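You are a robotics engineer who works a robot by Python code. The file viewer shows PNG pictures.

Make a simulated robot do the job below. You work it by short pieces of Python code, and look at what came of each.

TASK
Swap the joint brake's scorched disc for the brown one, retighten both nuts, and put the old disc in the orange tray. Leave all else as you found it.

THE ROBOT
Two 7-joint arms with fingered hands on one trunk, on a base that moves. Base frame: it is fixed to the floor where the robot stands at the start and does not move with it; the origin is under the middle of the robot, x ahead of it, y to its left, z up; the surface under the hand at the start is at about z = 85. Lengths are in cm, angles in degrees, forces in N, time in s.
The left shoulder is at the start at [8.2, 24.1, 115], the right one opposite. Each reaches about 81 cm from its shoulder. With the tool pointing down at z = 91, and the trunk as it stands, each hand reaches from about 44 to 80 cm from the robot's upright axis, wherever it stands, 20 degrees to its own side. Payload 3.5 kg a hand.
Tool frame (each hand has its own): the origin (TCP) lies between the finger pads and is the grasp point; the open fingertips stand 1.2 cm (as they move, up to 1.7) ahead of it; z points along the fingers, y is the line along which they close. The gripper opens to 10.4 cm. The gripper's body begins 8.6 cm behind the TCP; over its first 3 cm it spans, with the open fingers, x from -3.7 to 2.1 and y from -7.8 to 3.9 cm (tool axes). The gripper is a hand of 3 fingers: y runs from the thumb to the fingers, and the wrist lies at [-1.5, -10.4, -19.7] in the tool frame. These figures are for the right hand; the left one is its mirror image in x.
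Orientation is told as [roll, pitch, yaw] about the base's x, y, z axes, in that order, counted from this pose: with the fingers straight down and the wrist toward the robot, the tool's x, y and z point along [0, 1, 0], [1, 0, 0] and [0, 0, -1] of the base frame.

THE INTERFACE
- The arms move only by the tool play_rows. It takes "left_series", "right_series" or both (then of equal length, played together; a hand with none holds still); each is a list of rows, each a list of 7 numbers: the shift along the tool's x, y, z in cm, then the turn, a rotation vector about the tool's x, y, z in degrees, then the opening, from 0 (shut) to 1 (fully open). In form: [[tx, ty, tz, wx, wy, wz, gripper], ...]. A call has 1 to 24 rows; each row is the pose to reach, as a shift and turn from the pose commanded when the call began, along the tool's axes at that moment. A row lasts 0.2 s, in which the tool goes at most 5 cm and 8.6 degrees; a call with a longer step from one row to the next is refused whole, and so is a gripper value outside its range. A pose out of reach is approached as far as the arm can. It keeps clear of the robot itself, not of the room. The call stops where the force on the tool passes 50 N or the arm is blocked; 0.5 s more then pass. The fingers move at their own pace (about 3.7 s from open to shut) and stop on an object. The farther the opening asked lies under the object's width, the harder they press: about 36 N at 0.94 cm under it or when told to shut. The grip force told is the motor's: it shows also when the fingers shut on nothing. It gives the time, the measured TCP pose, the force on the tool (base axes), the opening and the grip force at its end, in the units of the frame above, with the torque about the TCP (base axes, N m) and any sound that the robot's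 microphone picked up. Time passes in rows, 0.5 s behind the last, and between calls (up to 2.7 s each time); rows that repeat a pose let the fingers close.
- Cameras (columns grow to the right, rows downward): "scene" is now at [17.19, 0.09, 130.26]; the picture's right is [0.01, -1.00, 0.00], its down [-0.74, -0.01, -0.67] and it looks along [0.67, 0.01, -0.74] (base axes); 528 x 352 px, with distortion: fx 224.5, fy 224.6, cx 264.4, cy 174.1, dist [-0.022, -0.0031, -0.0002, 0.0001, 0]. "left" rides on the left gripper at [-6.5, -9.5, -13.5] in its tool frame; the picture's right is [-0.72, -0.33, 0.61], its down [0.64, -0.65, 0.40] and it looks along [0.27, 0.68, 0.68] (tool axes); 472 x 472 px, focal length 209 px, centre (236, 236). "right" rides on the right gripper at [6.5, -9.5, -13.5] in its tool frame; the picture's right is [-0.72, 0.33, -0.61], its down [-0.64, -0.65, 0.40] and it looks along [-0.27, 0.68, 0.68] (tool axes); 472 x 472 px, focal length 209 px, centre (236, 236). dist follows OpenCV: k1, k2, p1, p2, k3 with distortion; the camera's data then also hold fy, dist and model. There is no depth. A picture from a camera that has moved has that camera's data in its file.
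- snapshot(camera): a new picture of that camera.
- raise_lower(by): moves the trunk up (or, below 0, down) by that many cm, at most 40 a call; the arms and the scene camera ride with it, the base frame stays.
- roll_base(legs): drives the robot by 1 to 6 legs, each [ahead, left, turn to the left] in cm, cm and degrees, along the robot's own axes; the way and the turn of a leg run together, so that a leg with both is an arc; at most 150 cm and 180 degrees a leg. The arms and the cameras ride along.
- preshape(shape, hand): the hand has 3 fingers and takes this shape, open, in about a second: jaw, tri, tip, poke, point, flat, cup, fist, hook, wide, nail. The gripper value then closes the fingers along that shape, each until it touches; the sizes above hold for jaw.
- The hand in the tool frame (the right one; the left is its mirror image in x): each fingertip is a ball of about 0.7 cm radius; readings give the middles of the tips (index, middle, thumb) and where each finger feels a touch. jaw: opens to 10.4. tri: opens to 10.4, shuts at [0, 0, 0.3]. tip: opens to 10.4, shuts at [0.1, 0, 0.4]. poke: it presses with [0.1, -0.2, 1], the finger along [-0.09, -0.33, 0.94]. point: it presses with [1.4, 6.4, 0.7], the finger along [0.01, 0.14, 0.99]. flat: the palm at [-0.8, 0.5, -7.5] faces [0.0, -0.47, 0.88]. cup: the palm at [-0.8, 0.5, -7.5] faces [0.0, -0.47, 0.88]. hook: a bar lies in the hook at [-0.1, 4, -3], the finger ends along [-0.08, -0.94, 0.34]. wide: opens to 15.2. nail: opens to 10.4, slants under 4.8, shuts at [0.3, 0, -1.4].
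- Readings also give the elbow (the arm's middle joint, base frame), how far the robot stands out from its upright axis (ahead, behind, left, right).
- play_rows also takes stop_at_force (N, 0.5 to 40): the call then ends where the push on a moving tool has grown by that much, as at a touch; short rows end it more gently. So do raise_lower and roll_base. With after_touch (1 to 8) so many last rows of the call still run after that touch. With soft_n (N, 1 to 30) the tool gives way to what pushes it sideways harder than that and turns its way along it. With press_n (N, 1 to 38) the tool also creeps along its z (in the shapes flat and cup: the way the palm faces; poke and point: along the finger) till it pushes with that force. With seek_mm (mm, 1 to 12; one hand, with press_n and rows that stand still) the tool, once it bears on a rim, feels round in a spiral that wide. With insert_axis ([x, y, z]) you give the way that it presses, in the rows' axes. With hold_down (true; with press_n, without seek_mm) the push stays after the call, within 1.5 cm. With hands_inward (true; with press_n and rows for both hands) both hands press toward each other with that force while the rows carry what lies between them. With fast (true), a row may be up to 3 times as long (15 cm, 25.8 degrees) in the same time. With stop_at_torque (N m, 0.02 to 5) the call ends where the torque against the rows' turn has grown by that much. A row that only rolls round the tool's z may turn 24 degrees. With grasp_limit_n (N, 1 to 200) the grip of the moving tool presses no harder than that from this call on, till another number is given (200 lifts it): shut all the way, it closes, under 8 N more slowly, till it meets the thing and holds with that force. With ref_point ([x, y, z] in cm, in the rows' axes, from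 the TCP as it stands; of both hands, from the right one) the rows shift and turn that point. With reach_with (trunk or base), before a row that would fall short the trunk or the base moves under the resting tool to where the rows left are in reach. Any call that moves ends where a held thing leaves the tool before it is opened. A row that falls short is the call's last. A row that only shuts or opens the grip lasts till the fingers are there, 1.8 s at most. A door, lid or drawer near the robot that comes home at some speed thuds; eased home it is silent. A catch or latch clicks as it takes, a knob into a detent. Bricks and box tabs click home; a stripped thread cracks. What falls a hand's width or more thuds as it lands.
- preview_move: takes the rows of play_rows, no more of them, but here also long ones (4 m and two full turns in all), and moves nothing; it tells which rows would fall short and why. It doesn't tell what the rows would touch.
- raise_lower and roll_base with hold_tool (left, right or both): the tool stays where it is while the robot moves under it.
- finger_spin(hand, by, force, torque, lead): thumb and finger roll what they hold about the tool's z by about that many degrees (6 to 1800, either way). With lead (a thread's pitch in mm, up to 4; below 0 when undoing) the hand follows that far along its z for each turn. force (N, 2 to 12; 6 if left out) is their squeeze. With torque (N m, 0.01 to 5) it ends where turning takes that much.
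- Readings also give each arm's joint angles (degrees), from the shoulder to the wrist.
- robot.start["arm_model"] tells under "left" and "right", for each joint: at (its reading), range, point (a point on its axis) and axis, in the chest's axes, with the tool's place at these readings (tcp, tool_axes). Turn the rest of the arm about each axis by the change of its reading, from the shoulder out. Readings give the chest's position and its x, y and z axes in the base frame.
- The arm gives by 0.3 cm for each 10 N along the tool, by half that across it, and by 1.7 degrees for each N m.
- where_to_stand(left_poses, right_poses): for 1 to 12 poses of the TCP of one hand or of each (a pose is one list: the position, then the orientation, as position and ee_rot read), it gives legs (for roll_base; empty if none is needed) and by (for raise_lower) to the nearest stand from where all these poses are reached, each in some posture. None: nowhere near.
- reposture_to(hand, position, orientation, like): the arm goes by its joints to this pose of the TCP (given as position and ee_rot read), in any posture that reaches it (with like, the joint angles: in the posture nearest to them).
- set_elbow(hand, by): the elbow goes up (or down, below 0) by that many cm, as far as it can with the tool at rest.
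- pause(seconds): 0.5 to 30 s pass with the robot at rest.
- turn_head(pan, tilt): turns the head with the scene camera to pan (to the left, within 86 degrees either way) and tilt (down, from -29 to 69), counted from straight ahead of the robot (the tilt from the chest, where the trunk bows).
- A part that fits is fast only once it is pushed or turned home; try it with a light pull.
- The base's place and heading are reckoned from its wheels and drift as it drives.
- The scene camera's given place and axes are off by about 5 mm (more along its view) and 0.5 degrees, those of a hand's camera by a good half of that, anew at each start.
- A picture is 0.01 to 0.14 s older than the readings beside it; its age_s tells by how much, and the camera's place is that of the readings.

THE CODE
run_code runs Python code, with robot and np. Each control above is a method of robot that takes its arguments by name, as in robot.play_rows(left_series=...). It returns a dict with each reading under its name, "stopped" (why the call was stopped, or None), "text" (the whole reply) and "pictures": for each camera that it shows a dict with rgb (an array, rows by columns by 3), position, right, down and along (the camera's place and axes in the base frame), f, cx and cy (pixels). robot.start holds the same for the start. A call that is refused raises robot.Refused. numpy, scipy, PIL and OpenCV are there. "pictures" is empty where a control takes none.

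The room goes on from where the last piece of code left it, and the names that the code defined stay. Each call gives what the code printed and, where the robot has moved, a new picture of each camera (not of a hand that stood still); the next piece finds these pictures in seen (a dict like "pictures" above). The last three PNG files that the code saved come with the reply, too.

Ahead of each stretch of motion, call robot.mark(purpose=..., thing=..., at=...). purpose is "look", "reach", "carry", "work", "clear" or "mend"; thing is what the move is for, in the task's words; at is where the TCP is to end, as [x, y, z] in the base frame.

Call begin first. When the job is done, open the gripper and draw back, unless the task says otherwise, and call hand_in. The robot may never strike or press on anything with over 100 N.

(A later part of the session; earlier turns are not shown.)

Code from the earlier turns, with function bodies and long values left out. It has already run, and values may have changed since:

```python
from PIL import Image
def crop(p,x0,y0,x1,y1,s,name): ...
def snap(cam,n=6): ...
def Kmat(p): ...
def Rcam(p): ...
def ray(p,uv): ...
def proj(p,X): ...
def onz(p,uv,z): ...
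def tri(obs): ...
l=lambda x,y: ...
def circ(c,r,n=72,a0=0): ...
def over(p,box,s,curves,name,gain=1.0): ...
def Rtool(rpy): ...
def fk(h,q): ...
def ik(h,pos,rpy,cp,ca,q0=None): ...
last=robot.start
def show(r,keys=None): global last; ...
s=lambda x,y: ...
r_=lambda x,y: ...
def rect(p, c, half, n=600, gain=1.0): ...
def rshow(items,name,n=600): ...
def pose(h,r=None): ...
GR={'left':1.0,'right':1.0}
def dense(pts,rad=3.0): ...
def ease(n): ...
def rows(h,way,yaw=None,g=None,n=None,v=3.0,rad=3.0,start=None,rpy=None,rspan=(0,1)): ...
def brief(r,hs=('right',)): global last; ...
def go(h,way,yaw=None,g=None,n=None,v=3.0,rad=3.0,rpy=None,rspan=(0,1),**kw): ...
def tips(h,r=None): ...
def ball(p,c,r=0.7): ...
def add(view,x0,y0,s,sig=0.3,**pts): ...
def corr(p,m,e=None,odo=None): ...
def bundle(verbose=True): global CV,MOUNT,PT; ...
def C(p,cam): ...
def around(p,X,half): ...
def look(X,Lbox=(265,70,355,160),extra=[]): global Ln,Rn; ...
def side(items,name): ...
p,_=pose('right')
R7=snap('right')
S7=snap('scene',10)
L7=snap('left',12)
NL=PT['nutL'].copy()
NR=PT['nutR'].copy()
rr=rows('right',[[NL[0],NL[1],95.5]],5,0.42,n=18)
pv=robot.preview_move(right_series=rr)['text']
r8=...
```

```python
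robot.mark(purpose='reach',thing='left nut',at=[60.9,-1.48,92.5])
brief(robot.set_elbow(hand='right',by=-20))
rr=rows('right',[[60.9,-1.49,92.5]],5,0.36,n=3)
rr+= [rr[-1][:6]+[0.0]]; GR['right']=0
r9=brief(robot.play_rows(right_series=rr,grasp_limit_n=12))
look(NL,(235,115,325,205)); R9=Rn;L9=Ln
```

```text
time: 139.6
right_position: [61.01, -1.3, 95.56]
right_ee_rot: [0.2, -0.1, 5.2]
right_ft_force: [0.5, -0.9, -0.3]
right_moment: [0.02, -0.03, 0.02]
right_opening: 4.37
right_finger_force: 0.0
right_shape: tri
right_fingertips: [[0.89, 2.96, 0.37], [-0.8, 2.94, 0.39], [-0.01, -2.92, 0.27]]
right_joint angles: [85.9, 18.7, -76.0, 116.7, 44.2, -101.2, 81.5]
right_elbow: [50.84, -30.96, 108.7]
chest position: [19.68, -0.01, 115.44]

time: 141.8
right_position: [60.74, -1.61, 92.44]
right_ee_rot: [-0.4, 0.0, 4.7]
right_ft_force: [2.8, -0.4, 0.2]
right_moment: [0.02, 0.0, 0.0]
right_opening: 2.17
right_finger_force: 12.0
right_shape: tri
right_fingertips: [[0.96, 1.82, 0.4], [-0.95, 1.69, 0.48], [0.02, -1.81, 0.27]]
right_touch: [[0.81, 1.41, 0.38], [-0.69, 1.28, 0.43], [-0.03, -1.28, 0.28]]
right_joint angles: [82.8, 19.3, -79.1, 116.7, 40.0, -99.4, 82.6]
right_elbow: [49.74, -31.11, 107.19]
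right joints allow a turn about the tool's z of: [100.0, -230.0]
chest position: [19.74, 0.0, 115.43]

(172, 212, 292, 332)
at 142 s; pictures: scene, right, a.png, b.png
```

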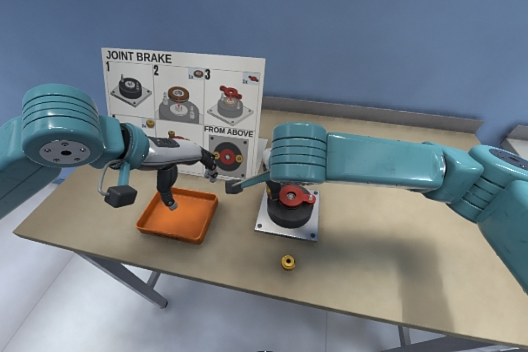

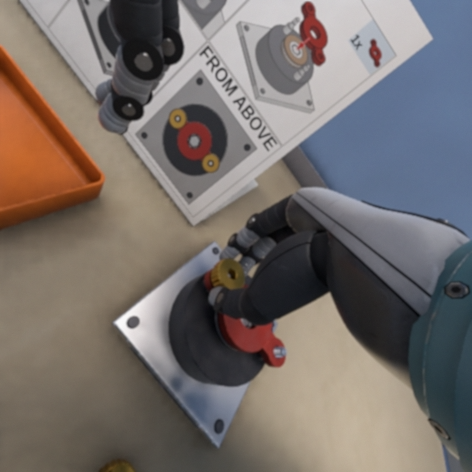

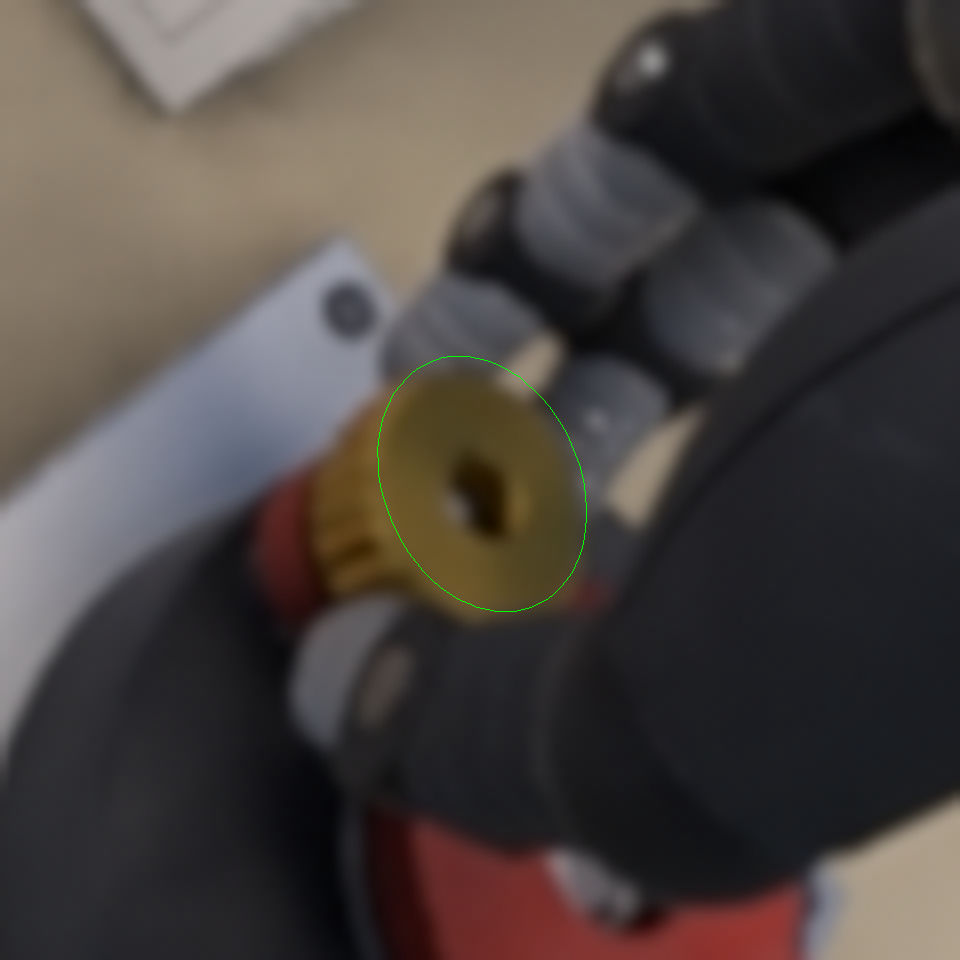

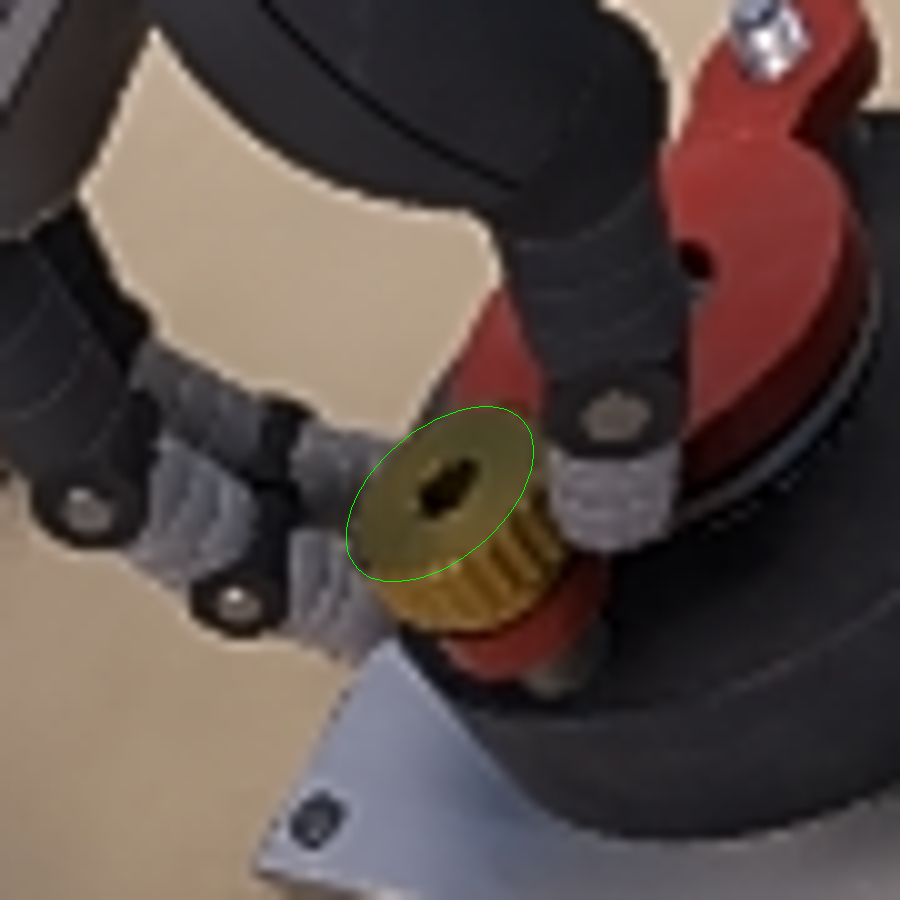

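```python
def one(r,h='right'):
    global last
    last=r
    print(r['time'],r[h+'_position'],r[h+'_ee_rot'],'F',r[h+'_ft_force'],r.get(h+'_mean force',''),'M',r[h+'_moment'],'op',r[h+'_opening'],r[h+'_finger_force'],'touch',r.get(h+'_touch'),'|',r['stopped'],r.get('heard',''))
    return r
robot.mark(purpose='work',thing='left nut',at=[60.9,-1.48,93.1])
one(robot.play_rows(right_series=[[0.06,0.04,0,0,0,-3,0],[0.12,0.08,0,0,0,-7,0]],grasp_limit_n=14))
one(robot.play_rows(right_series=[[0,0,0,0,0,-4,0],[0,0,0,0,0,-8,0]]))
one(robot.play_rows(right_series=[[0,0,0,0,0,-5,0],[0,0,0,0,0,-10,0]]))
print(last['right_fingertips'])
look(NL,(235,115,325,205))
```

```text
142.6 [60.95, -1.55, 92.41] [-0.5, 0.0, 11.8] F [0.2, -1.5, 0.9]  M [0.04, -0.02, -0.07] op 2.08 13.3 touch [[0.85, 1.22, 0.36], [-0.62, 1.15, 0.43], [0.0, -1.36, 0.33]] | None 
143.3 [60.97, -1.55, 92.42] [-0.2, 0.0, 19.5] F [0.5, -0.8, 0.6]  M [0.0, 0.03, -0.02] op 2.03 13.7 touch [[0.76, 1.29, 0.37], [-0.6, 1.27, 0.41], [-0.07, -1.4, 0.3]] | None 
144.2 [61.02, -1.61, 92.42] [-0.2, 0.2, 29.8] F [2.5, -1.3, 0.1]  M [0.02, 0.04, -0.12] op 2.04 13.7 touch [[0.78, 1.26, 0.39], [-0.68, 1.26, 0.36], [-0.06, -1.58, 0.45]] | None 
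[[0.88, 1.8, 0.4], [-0.9, 1.64, 0.41], [0.19, -1.94, 0.34]]
(171, 214, 291, 334)
at 144 s; pictures: scene, right, a.png, b.png
```

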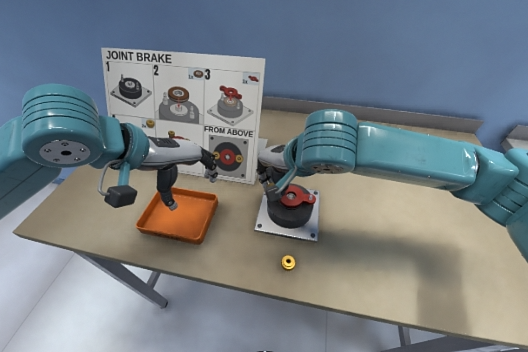

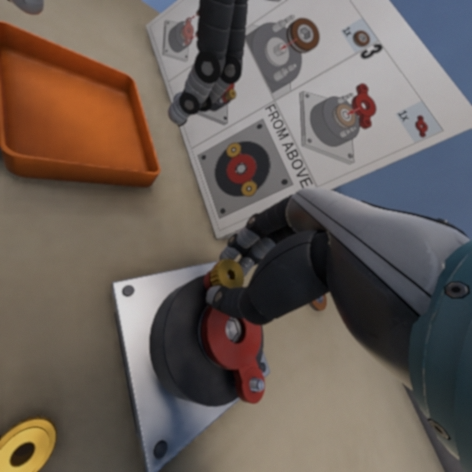

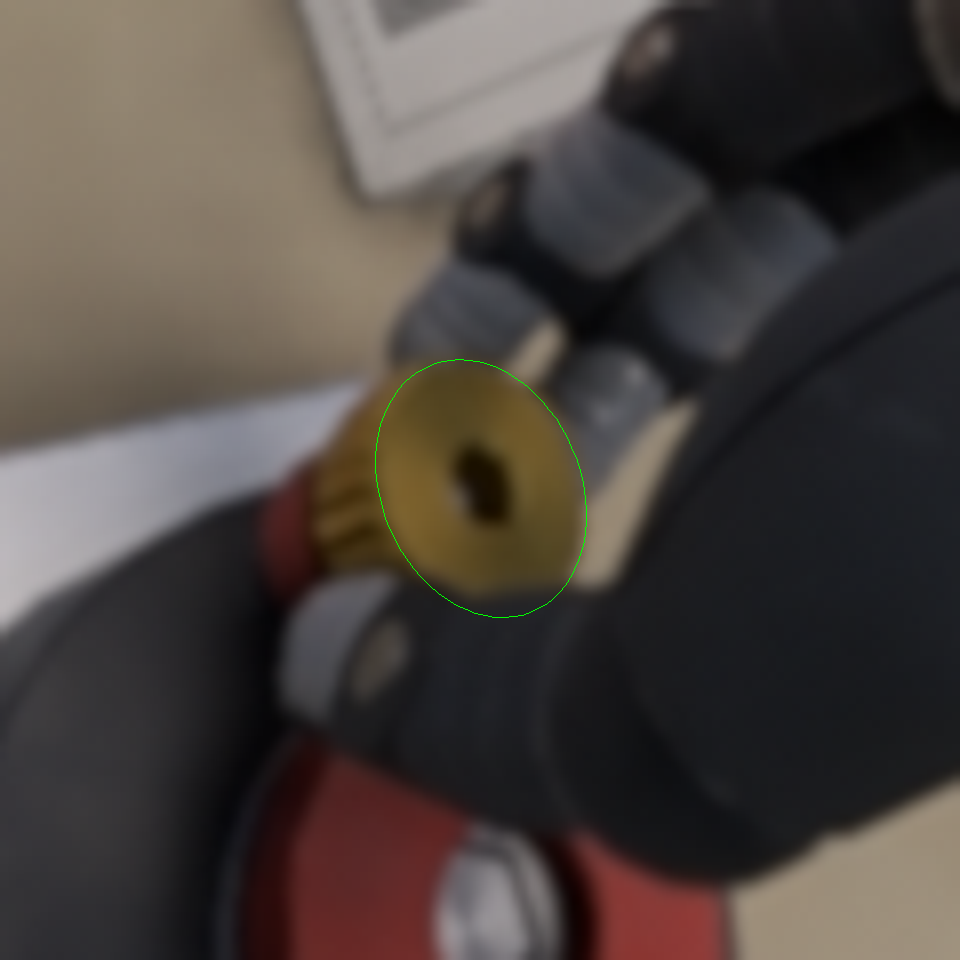

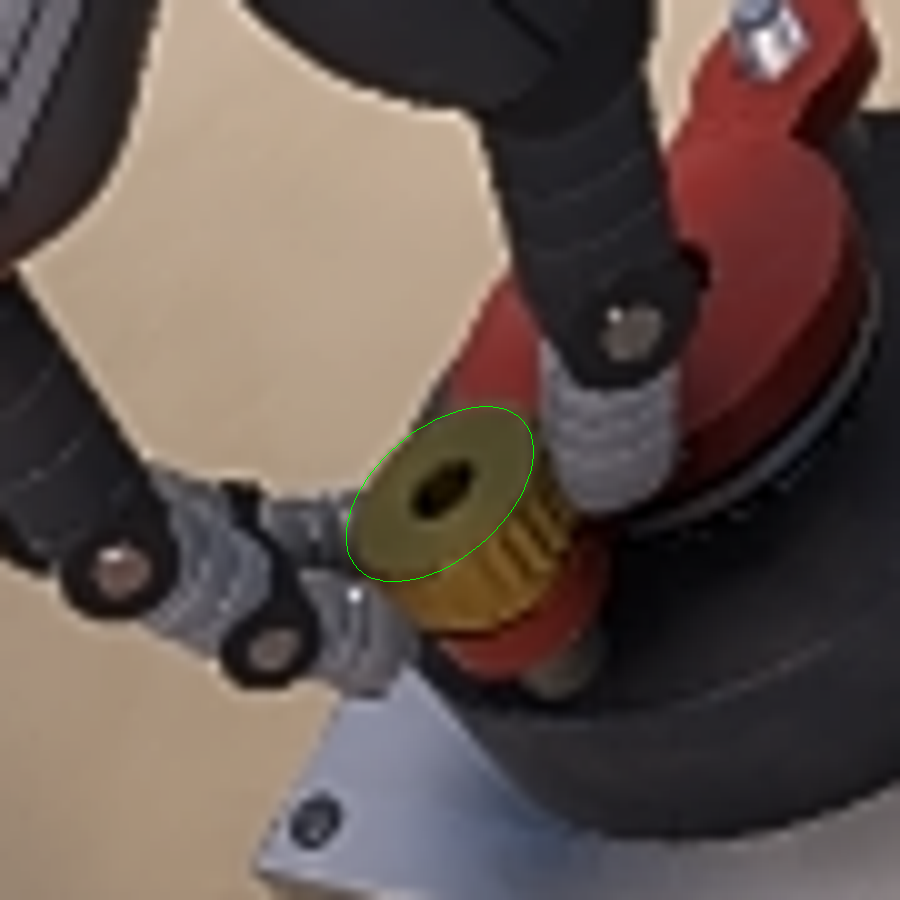

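```python
def twist(deg,dz,g,step=15,shift=(0,0),h='right',pre=None,post=None,**kw):
    # deg>0: anticlockwise from above; dz>0: up
    n=int(max(2,np.ceil(abs(deg)/step))); rr=[]
    if pre is not None: rr.append([0,0,0,0,0,0,pre])
    rr+=[[float(shift[0]*e),float(shift[1]*e),float(-dz*e),0,0,float(-deg*e),g] for e in ease(n)]
    GR[h]=g
    if post is not None: rr.append(rr[-1][:6]+[post]); GR[h]=post
    return one(robot.play_rows(**{h+'_series':rr},**kw),h)
print(robot.preview_move(right_series=[[0,0,0,0,0,-175*e,0] for e in ease(12)])['text'])
twist(175,0.08,0)
print(last['right_fingertips'],last['right_joint angles'],last['right_elbow'])
look(NL,(235,115,325,205))
```

```text
every row is in reach
right fingertips at the last pose, as now bent (base frame): [[59.7, -3.1, 92.0], [59.1, -1.4, 92.0], [62.8, -0.9, 92.1]]
146.9 [60.91, -1.22, 92.42] [-0.1, -0.6, -155.1] F [-1.6, 3.3, 0.1]  M [-0.03, 0.05, -0.01] op 2.14 13.4 touch [[0.95, 1.42, 0.6], [-0.68, 1.14, 0.39], [-0.03, -1.5, 0.34]] | None 
[[0.84, 1.64, 0.46], [-0.9, 1.64, 0.41], [0.13, -1.99, 0.22]] [100.8, -10.8, -101.7, 42.3, 117.8, -115.9, -149.6] [50.98, -15.75, 114.88]
(171, 215, 291, 335)
at 147 s; pictures: scene, right, a.png, b.png
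```

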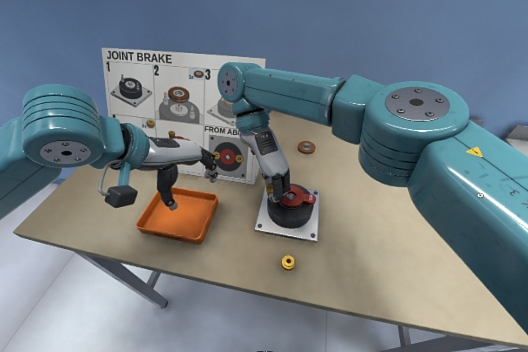

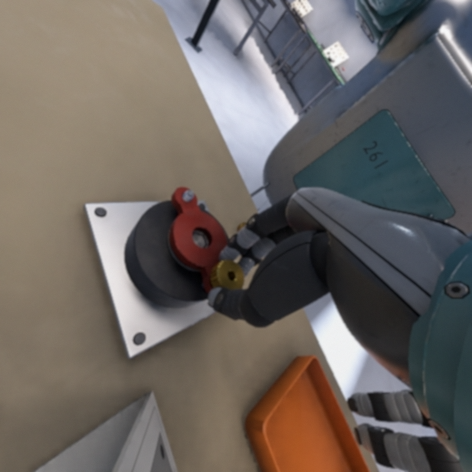

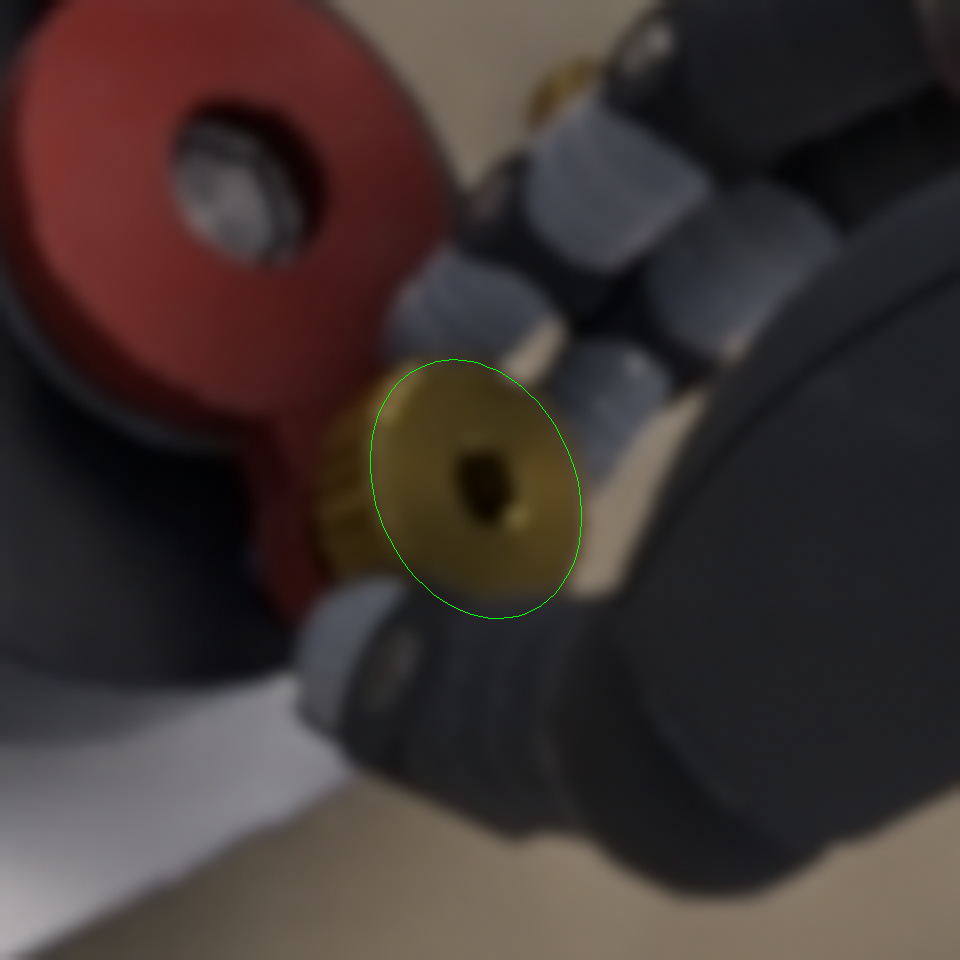

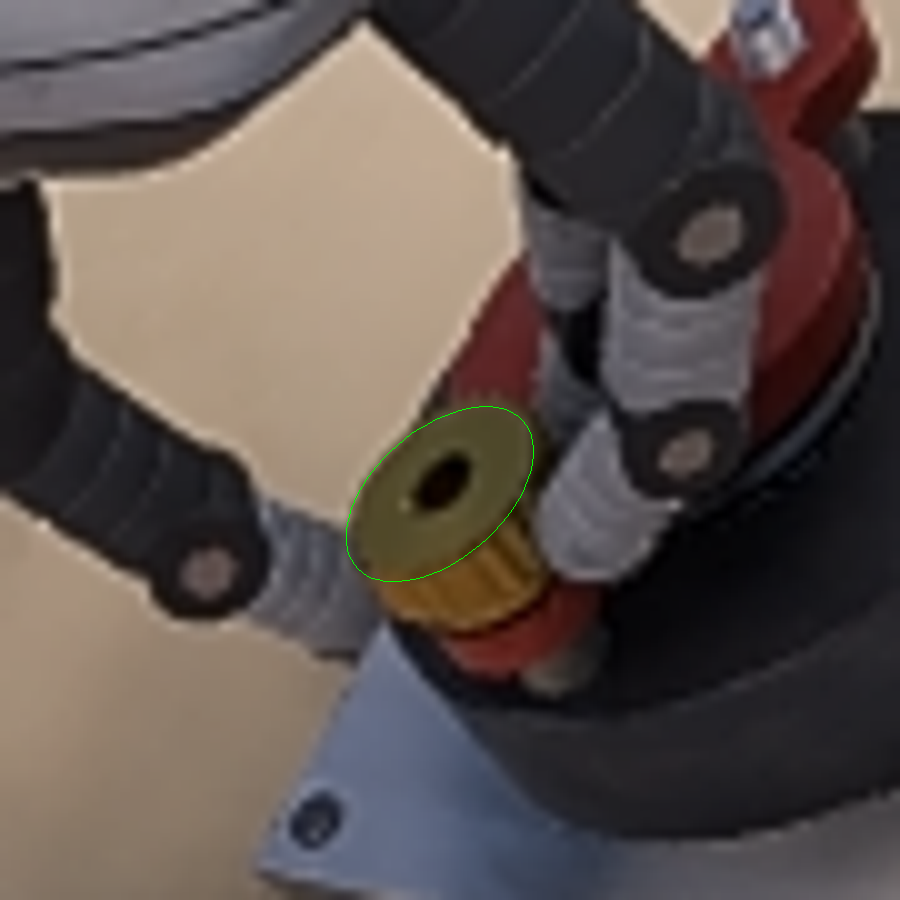

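```python
tot=200
twist(-200,0,0.33,step=17,pre=0.33)
for i in range(5):
    twist(190,0.066+0.1,0.0,step=15,pre=0.0,grasp_limit_n=8); tot+=190
    F=np.array(last['right_ft_force'])
    if last['stopped'] or np.linalg.norm(F)>9 or i==4: break
    twist(-190,-0.1,0.33,step=17,pre=0.33)
    if last['stopped']: break
print(tot,last['right_joint angles'],last['right_elbow'])
look(NL,(235,115,325,205),[circ(NL+[0,0,tot/360*.125],1.35)])
```

```text
151.2 [60.96, -1.55, 92.48] [0.0, 0.2, 4.7] F [-0.4, 0.1, -0.1]  M [-0.02, -0.01, -0.01] op 3.52 0.2 touch None | None 
155.4 [60.96, -1.45, 92.69] [0.2, -0.5, -165.1] F [-0.7, 4.1, -1.4]  M [0.01, -0.03, 0.01] op 2.3 7.9 touch [[0.68, 1.26, 0.34], [-0.61, 1.24, 0.33], [-0.06, -1.49, 0.15]] | None 
160.3 [60.92, -1.5, 92.54] [-0.3, 0.1, 4.7] F [-0.1, 0.2, 0.5]  M [0.0, 0.04, 0.0] op 3.31 0.0 touch None | None 
164.2 [61.11, -1.4, 92.69] [-0.1, -0.4, -165.1] F [-0.6, 3.5, -0.7]  M [-0.02, -0.02, -0.06] op 2.18 8.1 touch [[0.63, 1.23, 0.41], [-0.72, 1.29, 0.4], [-0.16, -1.37, 0.33]] | None 
168.3 [61.05, -1.58, 92.81] [0.0, -0.1, 4.7] F [0.8, 0.5, -0.8]  M [-0.01, -0.01, 0.0] op 3.15 0.0 touch None | None 
172.3 [60.87, -1.48, 92.77] [0.3, -0.2, -165.1] F [-1.0, 2.6, -3.0]  M [-0.01, 0.04, -0.04] op 2.06 8.4 touch [[0.6, 1.36, 0.41], [-0.57, 1.3, 0.37], [-0.04, -1.44, 0.28]] | None 
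176.4 [61.05, -1.61, 92.88] [-0.2, 0.1, 4.9] F [-0.2, 0.6, -0.8]  M [-0.03, 0.0, 0.02] op 3.2 0.0 touch None | None 
180.3 [61.01, -1.51, 92.8] [-0.2, -0.6, -165.1] F [-1.0, 3.4, -1.8]  M [0.03, -0.01, -0.06] op 1.92 8.0 touch [[0.68, 1.2, 0.44], [-0.72, 1.16, 0.4], [-0.09, -1.53, 0.31]] | None 
184.3 [60.77, -1.42, 92.78] [0.1, 0.2, 4.6] F [1.0, 0.0, -0.5]  M [0.01, 0.03, 0.02] op 3.47 0.1 touch None | None 
188.5 [60.92, -1.48, 92.92] [0.1, -0.4, -164.7] F [0.5, 2.5, -2.6]  M [0.0, -0.03, -0.03] op 2.25 8.4 touch [[0.6, 1.35, 0.39], [-0.62, 1.31, 0.4], [-0.02, -1.47, 0.27]] | None 
1150 [98.6, -8.2, -95.0, 42.9, 115.9, -115.7, -139.7] [51.04, -17.16, 114.82]
(170, 218, 290, 338)
at 189 s; pictures: scene, right, a.png, b.png
```

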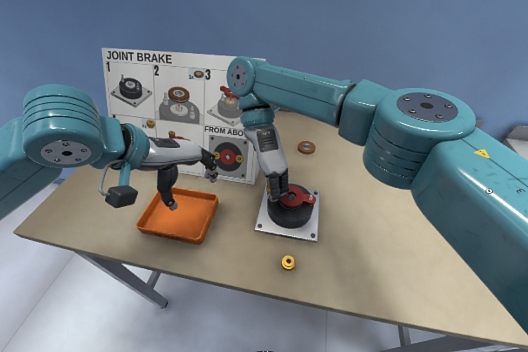

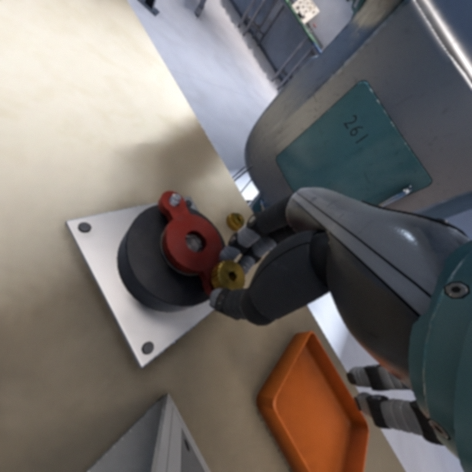

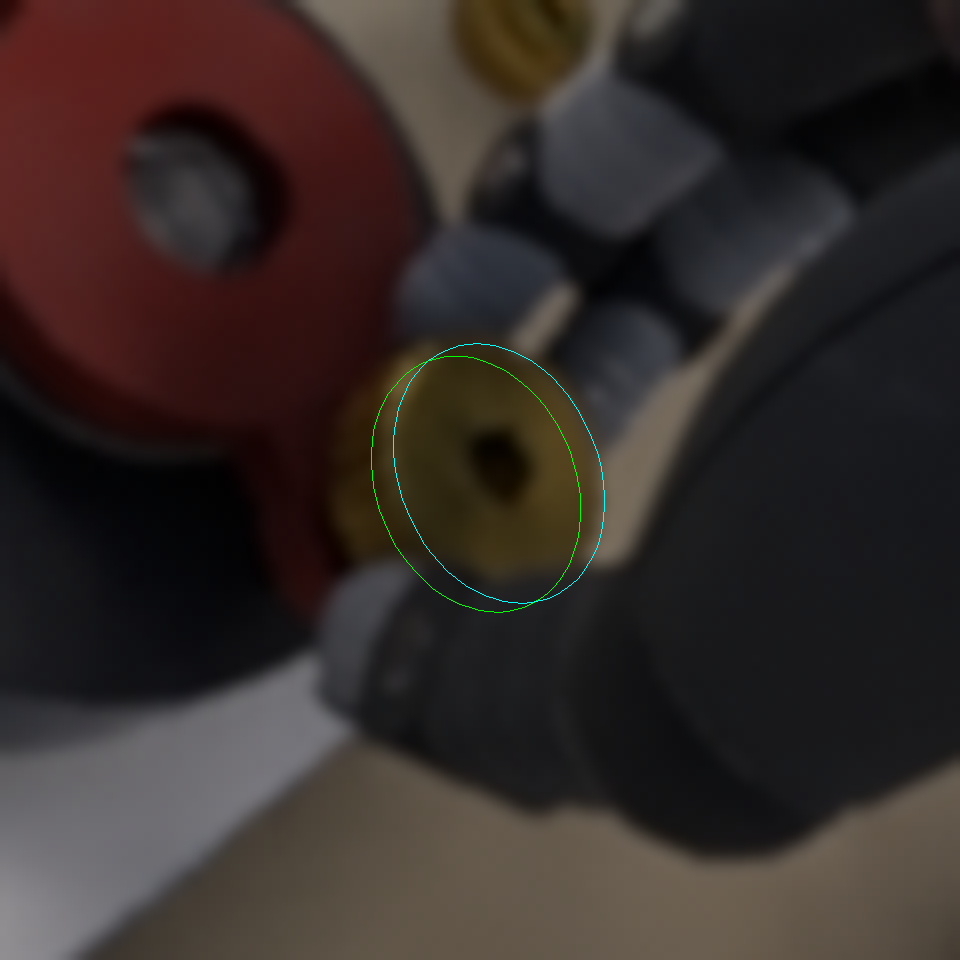

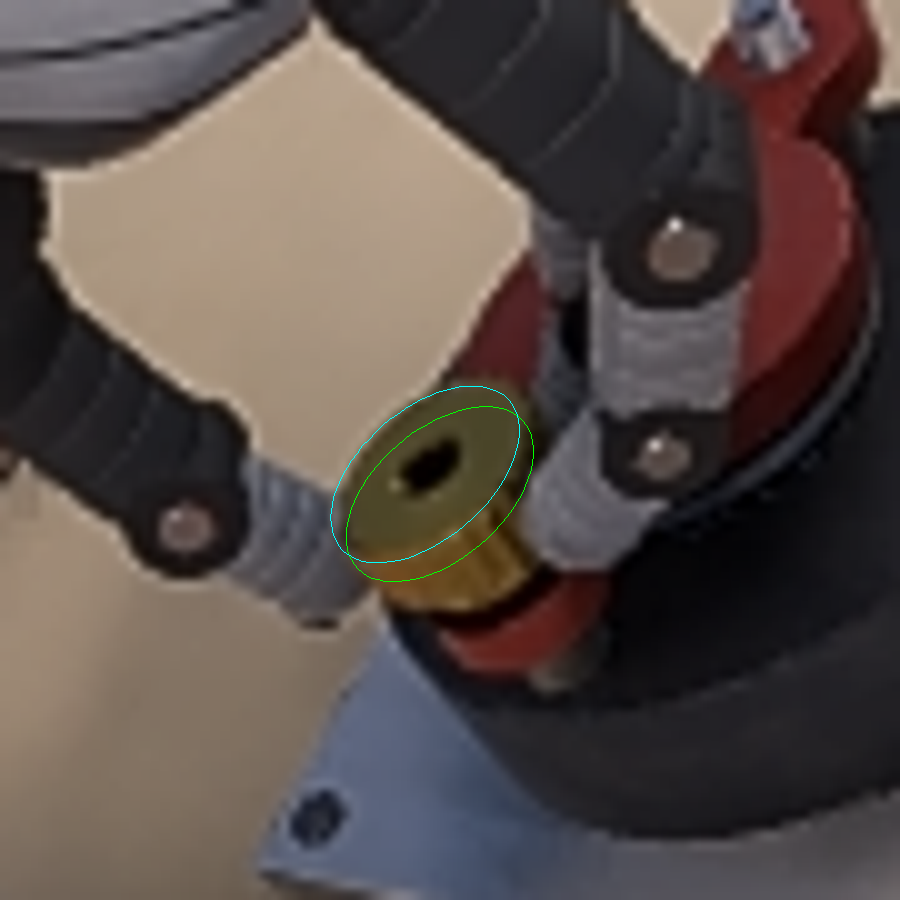

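```python
def tsh(dxy,h='right'):
    _,R=pose(h); return (R.T@np.array([dxy[0],dxy[1],0]))[:2]
sh=tsh([0,0.07]); back=-0.12
for i in range(2):
    twist(-190,back,0.33,step=17,pre=0.33,shift=sh); sh=(0,0); back=-0.16
    twist(190,0.066+0.16,0.0,step=15,pre=0.0,grasp_limit_n=8); tot+=190
    F=np.array(last['right_ft_force'])
    if last['stopped'] or F[2]>-1.6: break
print(tot,last['right_fingertips'])
look(NL,(235,115,325,205),[circ(NL+[0,0,tot/360*.125],1.35)])
```

```text
193.3 [60.87, -1.51, 92.88] [0.2, 0.0, 4.8] F [0.3, -0.2, 0.2]  M [-0.02, -0.01, 0.0] op 3.37 0.1 touch None | None 
197.4 [61.02, -1.39, 92.99] [-0.2, -0.6, -165.2] F [1.4, 0.4, -4.6]  M [0.03, 0.01, -0.04] op 2.31 7.6 touch [[0.69, 1.28, 0.37], [-0.51, 1.43, 0.38], [-0.12, -1.44, 0.34]] | None 
202.2 [60.93, -1.48, 92.73] [-0.2, 0.0, 4.6] F [-0.7, 0.2, -0.5]  M [-0.01, 0.03, -0.02] op 3.39 0.1 touch None | None 
206.2 [61.0, -1.42, 93.13] [0.3, -0.1, -165.0] F [-0.3, -0.4, -0.7]  M [0.01, 0.03, 0.02] op 2.21 7.9 touch [[0.63, 1.33, 0.36], [-0.69, 1.4, 0.4], [-0.03, -1.36, 0.31]] | None 
1530 [[0.9, 1.8, 0.39], [-0.82, 1.76, 0.39], [-0.06, -2.05, 0.33]]
(167, 219, 287, 339)
at 206 s; pictures: scene, a.png, b.png
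```

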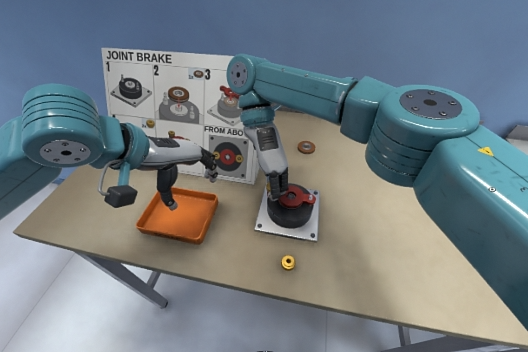

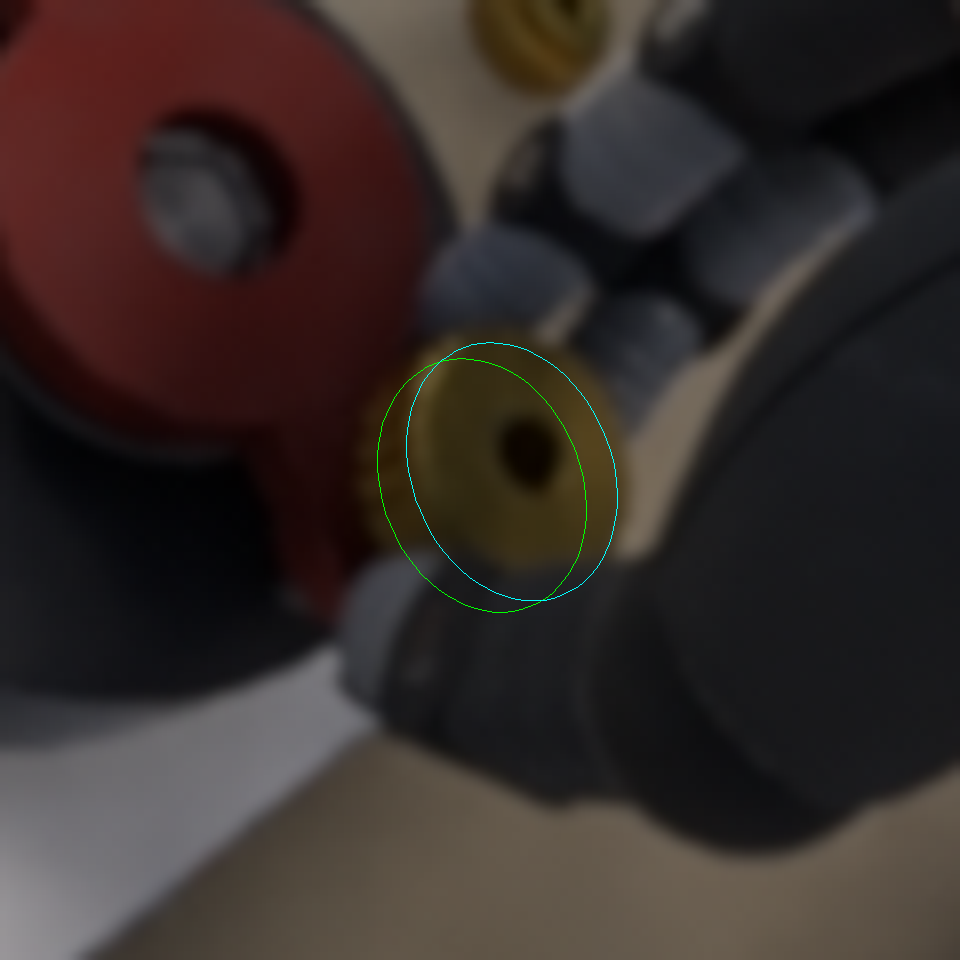

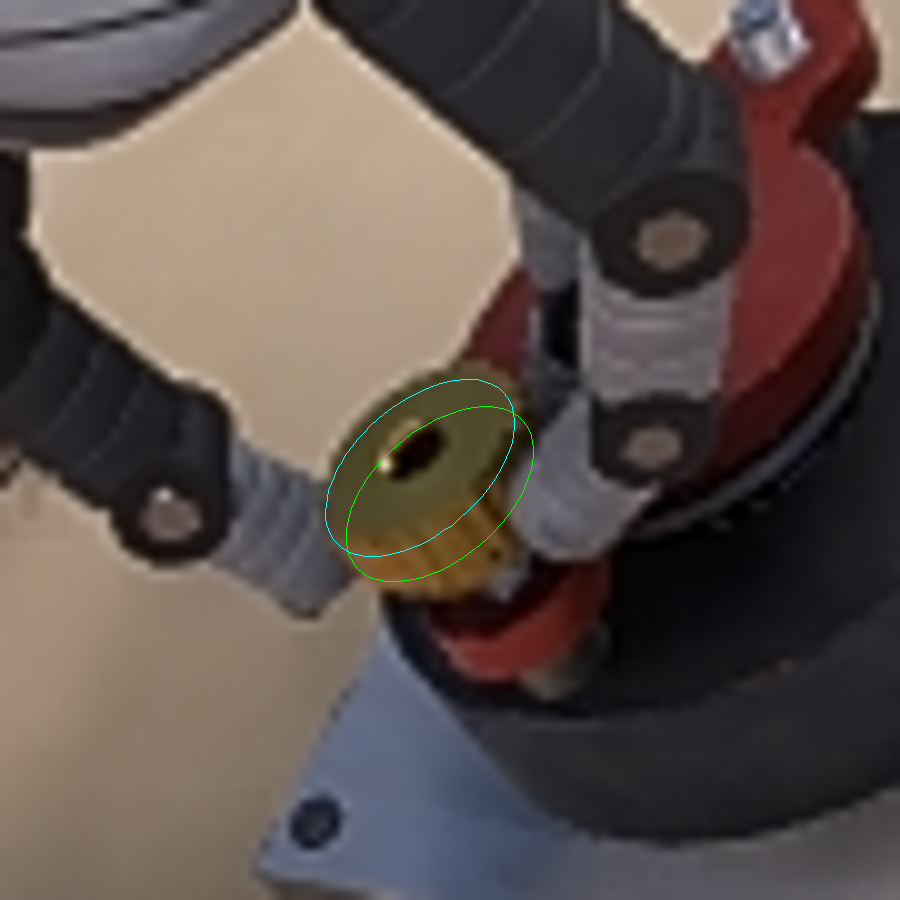

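```python
R10=Rn
robot.mark(purpose='carry',thing='left nut',at=[59,-19.5,86.3])
one(robot.play_rows(right_series=[[0,0,-1.6*e,0,0,0,0] for e in ease(4)],stop_at_force=4))
print(last['right_fingertips'])
R11=snap('right');L11=snap('left')
side([(R10,(200,240,270,310),9),(R11,(200,240,270,310),9),(L11,(245,120,315,190),9)],'a.png')
```

```text
207.4 [60.98, -1.39, 94.87] [0.3, 0.0, -165.3] F [0.2, 0.1, -0.5]  M [-0.01, -0.02, 0.01] op 2.21 7.6 touch [[0.61, 1.3, 0.4], [-0.74, 1.27, 0.39], [-0.04, -1.39, 0.29]] | None 
[[0.9, 1.8, 0.39], [-0.82, 1.76, 0.39], [-0.06, -2.05, 0.33]]
at 207 s; pictures: scene, right, a.png
```

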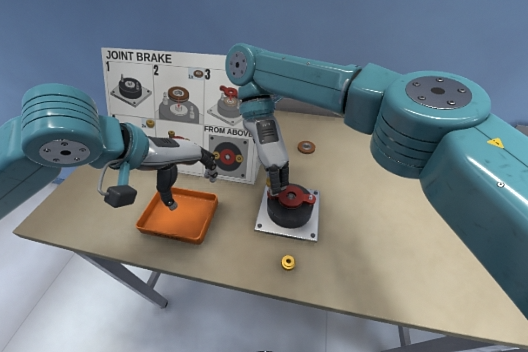

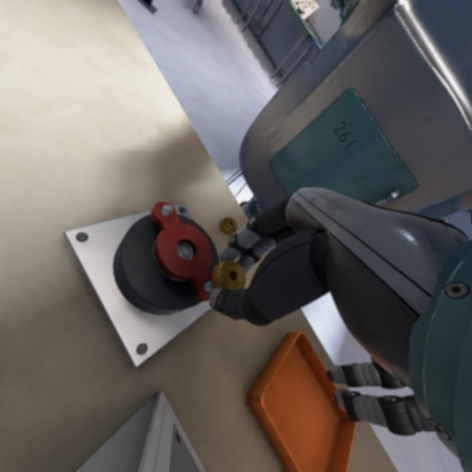

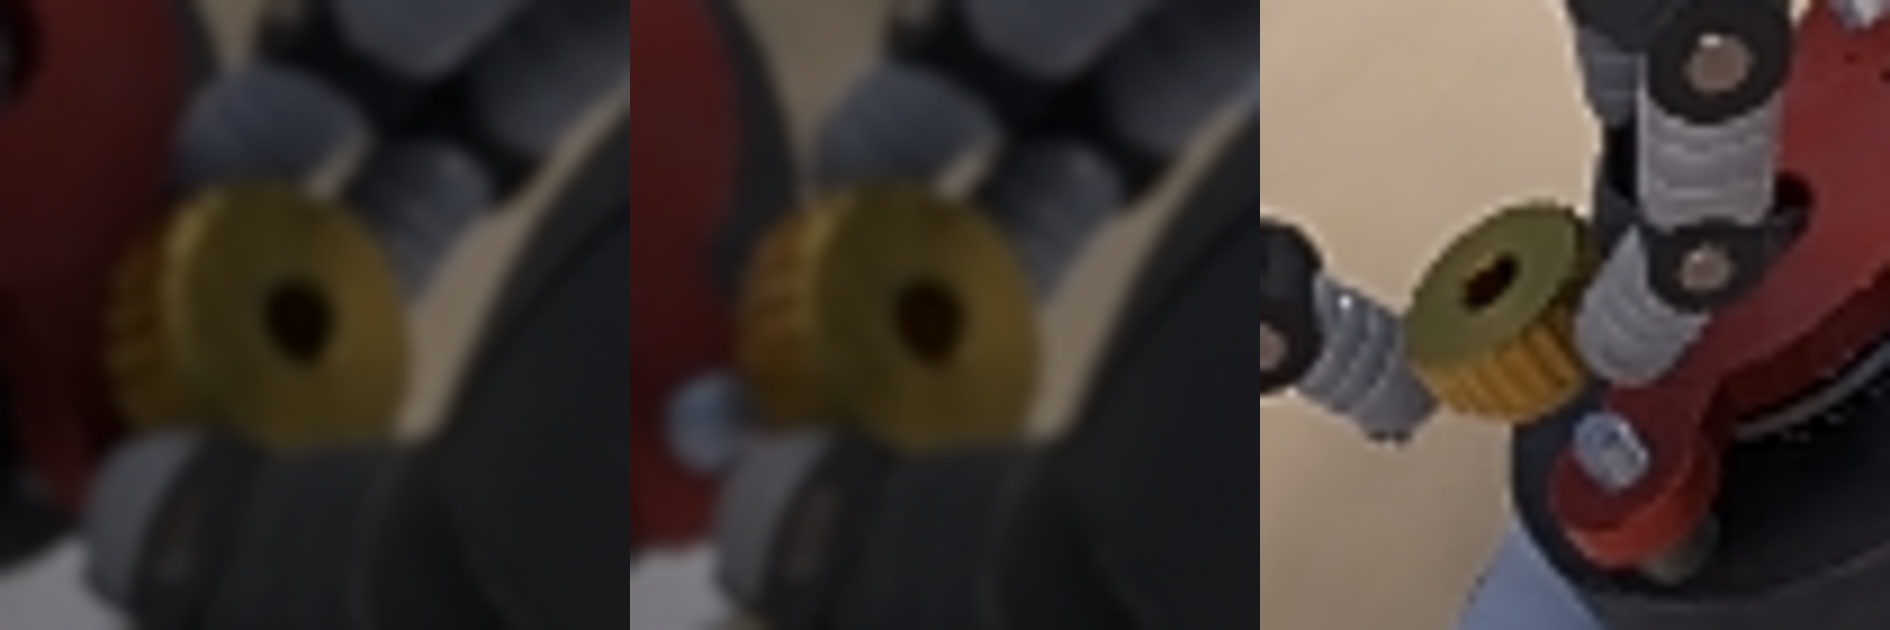

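```python
rr=rows('right',[[59,-18.5,94.6],[59,-19.5,87.2]],120,0.0,n=20,rad=5)
pv=robot.preview_move(right_series=rr)['text'];print(pv)
assert pv.startswith('every')
one(robot.play_rows(right_series=rr))
R12=snap('right')
if not last['stopped']:
    one(robot.play_rows(right_series=[[0,0,0.15*i,0,0,0,0] for i in range(1,11)],stop_at_force=2))
r13=last; R13=snap('right');S13=snap('scene')
print(last['right_fingertips'],last['right_joint angles'],last['right_elbow'])
side([(R12,(190,240,270,320),9),(R13,(190,240,270,320),9)],'a.png')
```

```text
every row is in reach
right fingertips at the last pose, as now bent (base frame): [[57.3, -18.4, 86.7], [58.8, -17.6, 86.7], [60.0, -21.3, 86.7]]
211.7 [59.06, -19.38, 87.2] [0.2, -0.4, 120.2] F [-0.7, 0.0, -1.4]  M [-0.01, 0.01, -0.02] op 2.21 7.6 touch [[0.63, 1.33, 0.34], [-0.74, 1.31, 0.43], [0.07, -1.39, 0.34]] | None 
213.8 [59.01, -19.43, 86.23] [0.2, -0.4, 120.2] F [-0.1, 0.2, -0.1]  M [-0.02, 0.0, 0.0] op 2.26 7.9 touch [[0.59, 1.33, 0.41], [-0.73, 1.34, 0.35], [0.0, -1.5, 0.45]] | stopped in row 8 (right hand): the force on the tool changed by as much as was asked; the commanded pose now lies on the row's line, as far along as the tool got 
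[[0.82, 1.66, 0.42], [-0.82, 1.76, 0.39], [-0.08, -1.91, 0.24]] [94.1, 47.1, -99.3, 89.6, 124.7, -71.5, -87.9] [43.97, -44.29, 112.75]
at 214 s; pictures: scene, right, a.png
```

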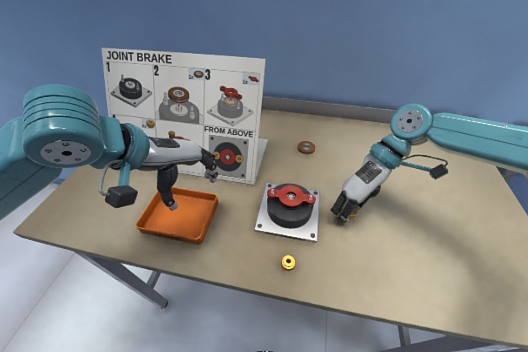

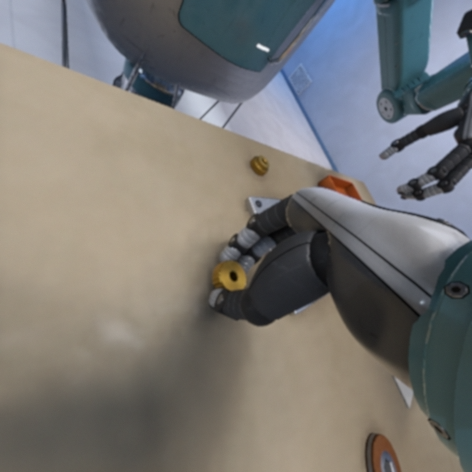

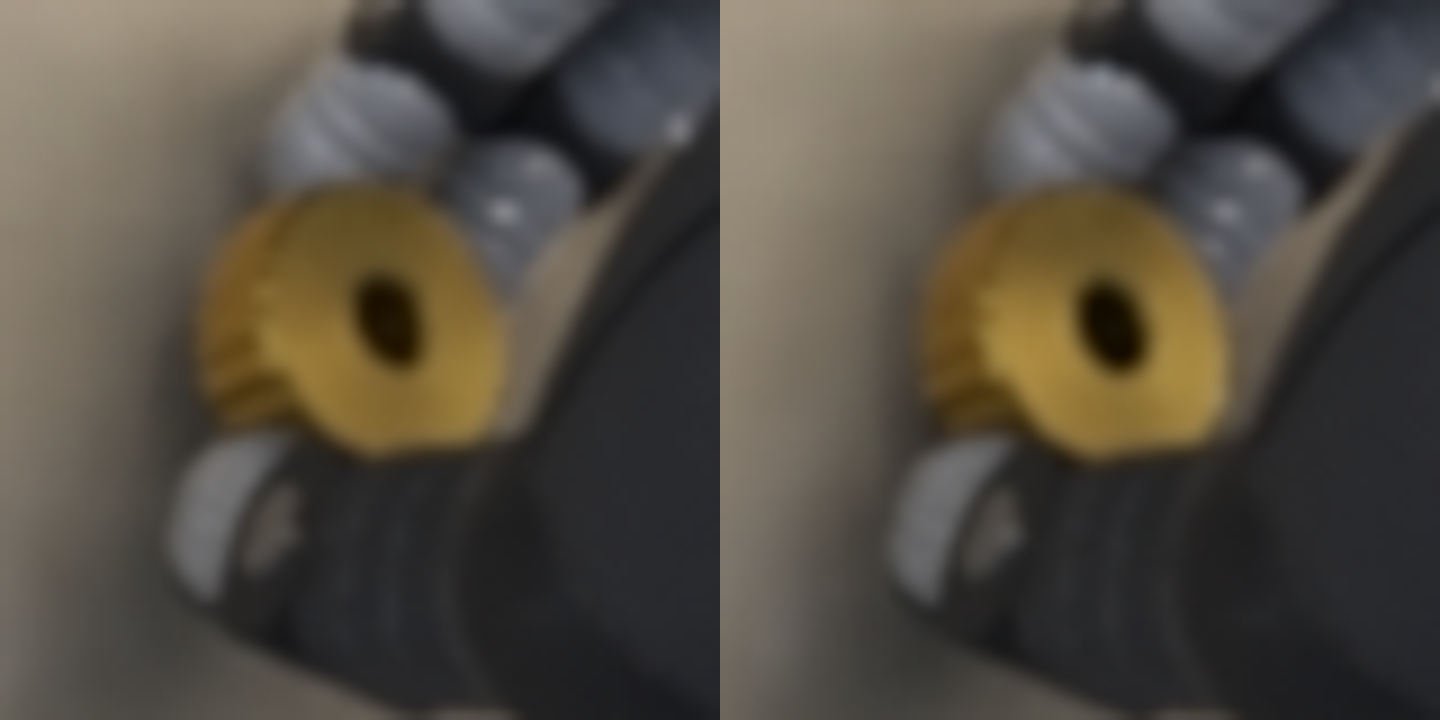

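```python
CEN=(NL+NR)/2; AZ=np.degrees(np.arctan2(*(NL-NR)[[1,0]]))-90; print(CEN,AZ)
robot.mark(purpose='clear',thing='left nut',at=[59,-19.4,86.2])
one(robot.play_rows(right_series=[[0,0,0,0,0,0,0.36]]))
robot.mark(purpose='reach',thing='red plate',at=[CEN[0],CEN[1],90.9])
p,_=pose('right')
rr=rows('right',[[p[0],p[1],95],[CEN[0],CEN[1],94.6]],AZ,0.72,n=23,rad=4,rspan=(0.08,1))
pv=robot.preview_move(right_series=rr)['text'];print(pv)
assert pv.startswith('every')
r14=brief(robot.play_rows(right_series=rr))
R14=snap('right');L14=snap('left');S14=snap('scene')
c=lambda z:np.array([CEN[0],CEN[1],z])
cs=[circ(c(90.92),2.85),circ(c(90.1),2.85),circ(c(89.3),2.7),circ(c(88.8),5.2)]
over(CV['L2']|{'rgb':L14['rgb']},(260,100,355,205),11,cs,'a.png',gain=1.3)
q=C(R14,'right');over(q,around(q,c(90.5),80),7,cs,'b.png',gain=1.3)
```

```text
[60.16831898 -5.57747684 92.61535211] -11.433387437219494
215.3 [59.02, -19.45, 86.24] [0.3, -0.4, 120.1] F [0.7, -1.6, 0.6] [-0.06, 0.19, 0.6] M [-0.01, -0.02, -0.03] op 3.77 0.0 touch [None, None, [0.35, -3.22, 1.21]] | None 
every row is in reach
right fingertips at the last pose, as now bent (base frame): [[62.7, -5.3, 94.1], [62.5, -7.0, 94.1], [57.4, -5.1, 94.2]]
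time: 220.4
right_position: [59.93, -5.6, 94.48]
right_ee_rot: [0.2, -0.2, -11.2]
right_ft_force: [-0.3, -0.3, 0.5]
right_moment: [0.02, -0.01, -0.02]
right_opening: 7.64
right_finger_force: 0.0
right_shape: tri
right_fingertips: [[0.88, 4.44, 0.38], [-0.91, 4.4, 0.43], [0.04, -4.57, 0.35]]
right_joint angles: [108.6, 21.6, -100.9, 120.9, 58.3, -92.7, 112.0]
right_elbow: [50.19, -32.63, 119.26]
right joints allow a turn about the tool's z of: [80.0, -250.0]
chest position: [19.55, 0.04, 115.78]
at 220 s; pictures: scene, right, a.png, b.png
```

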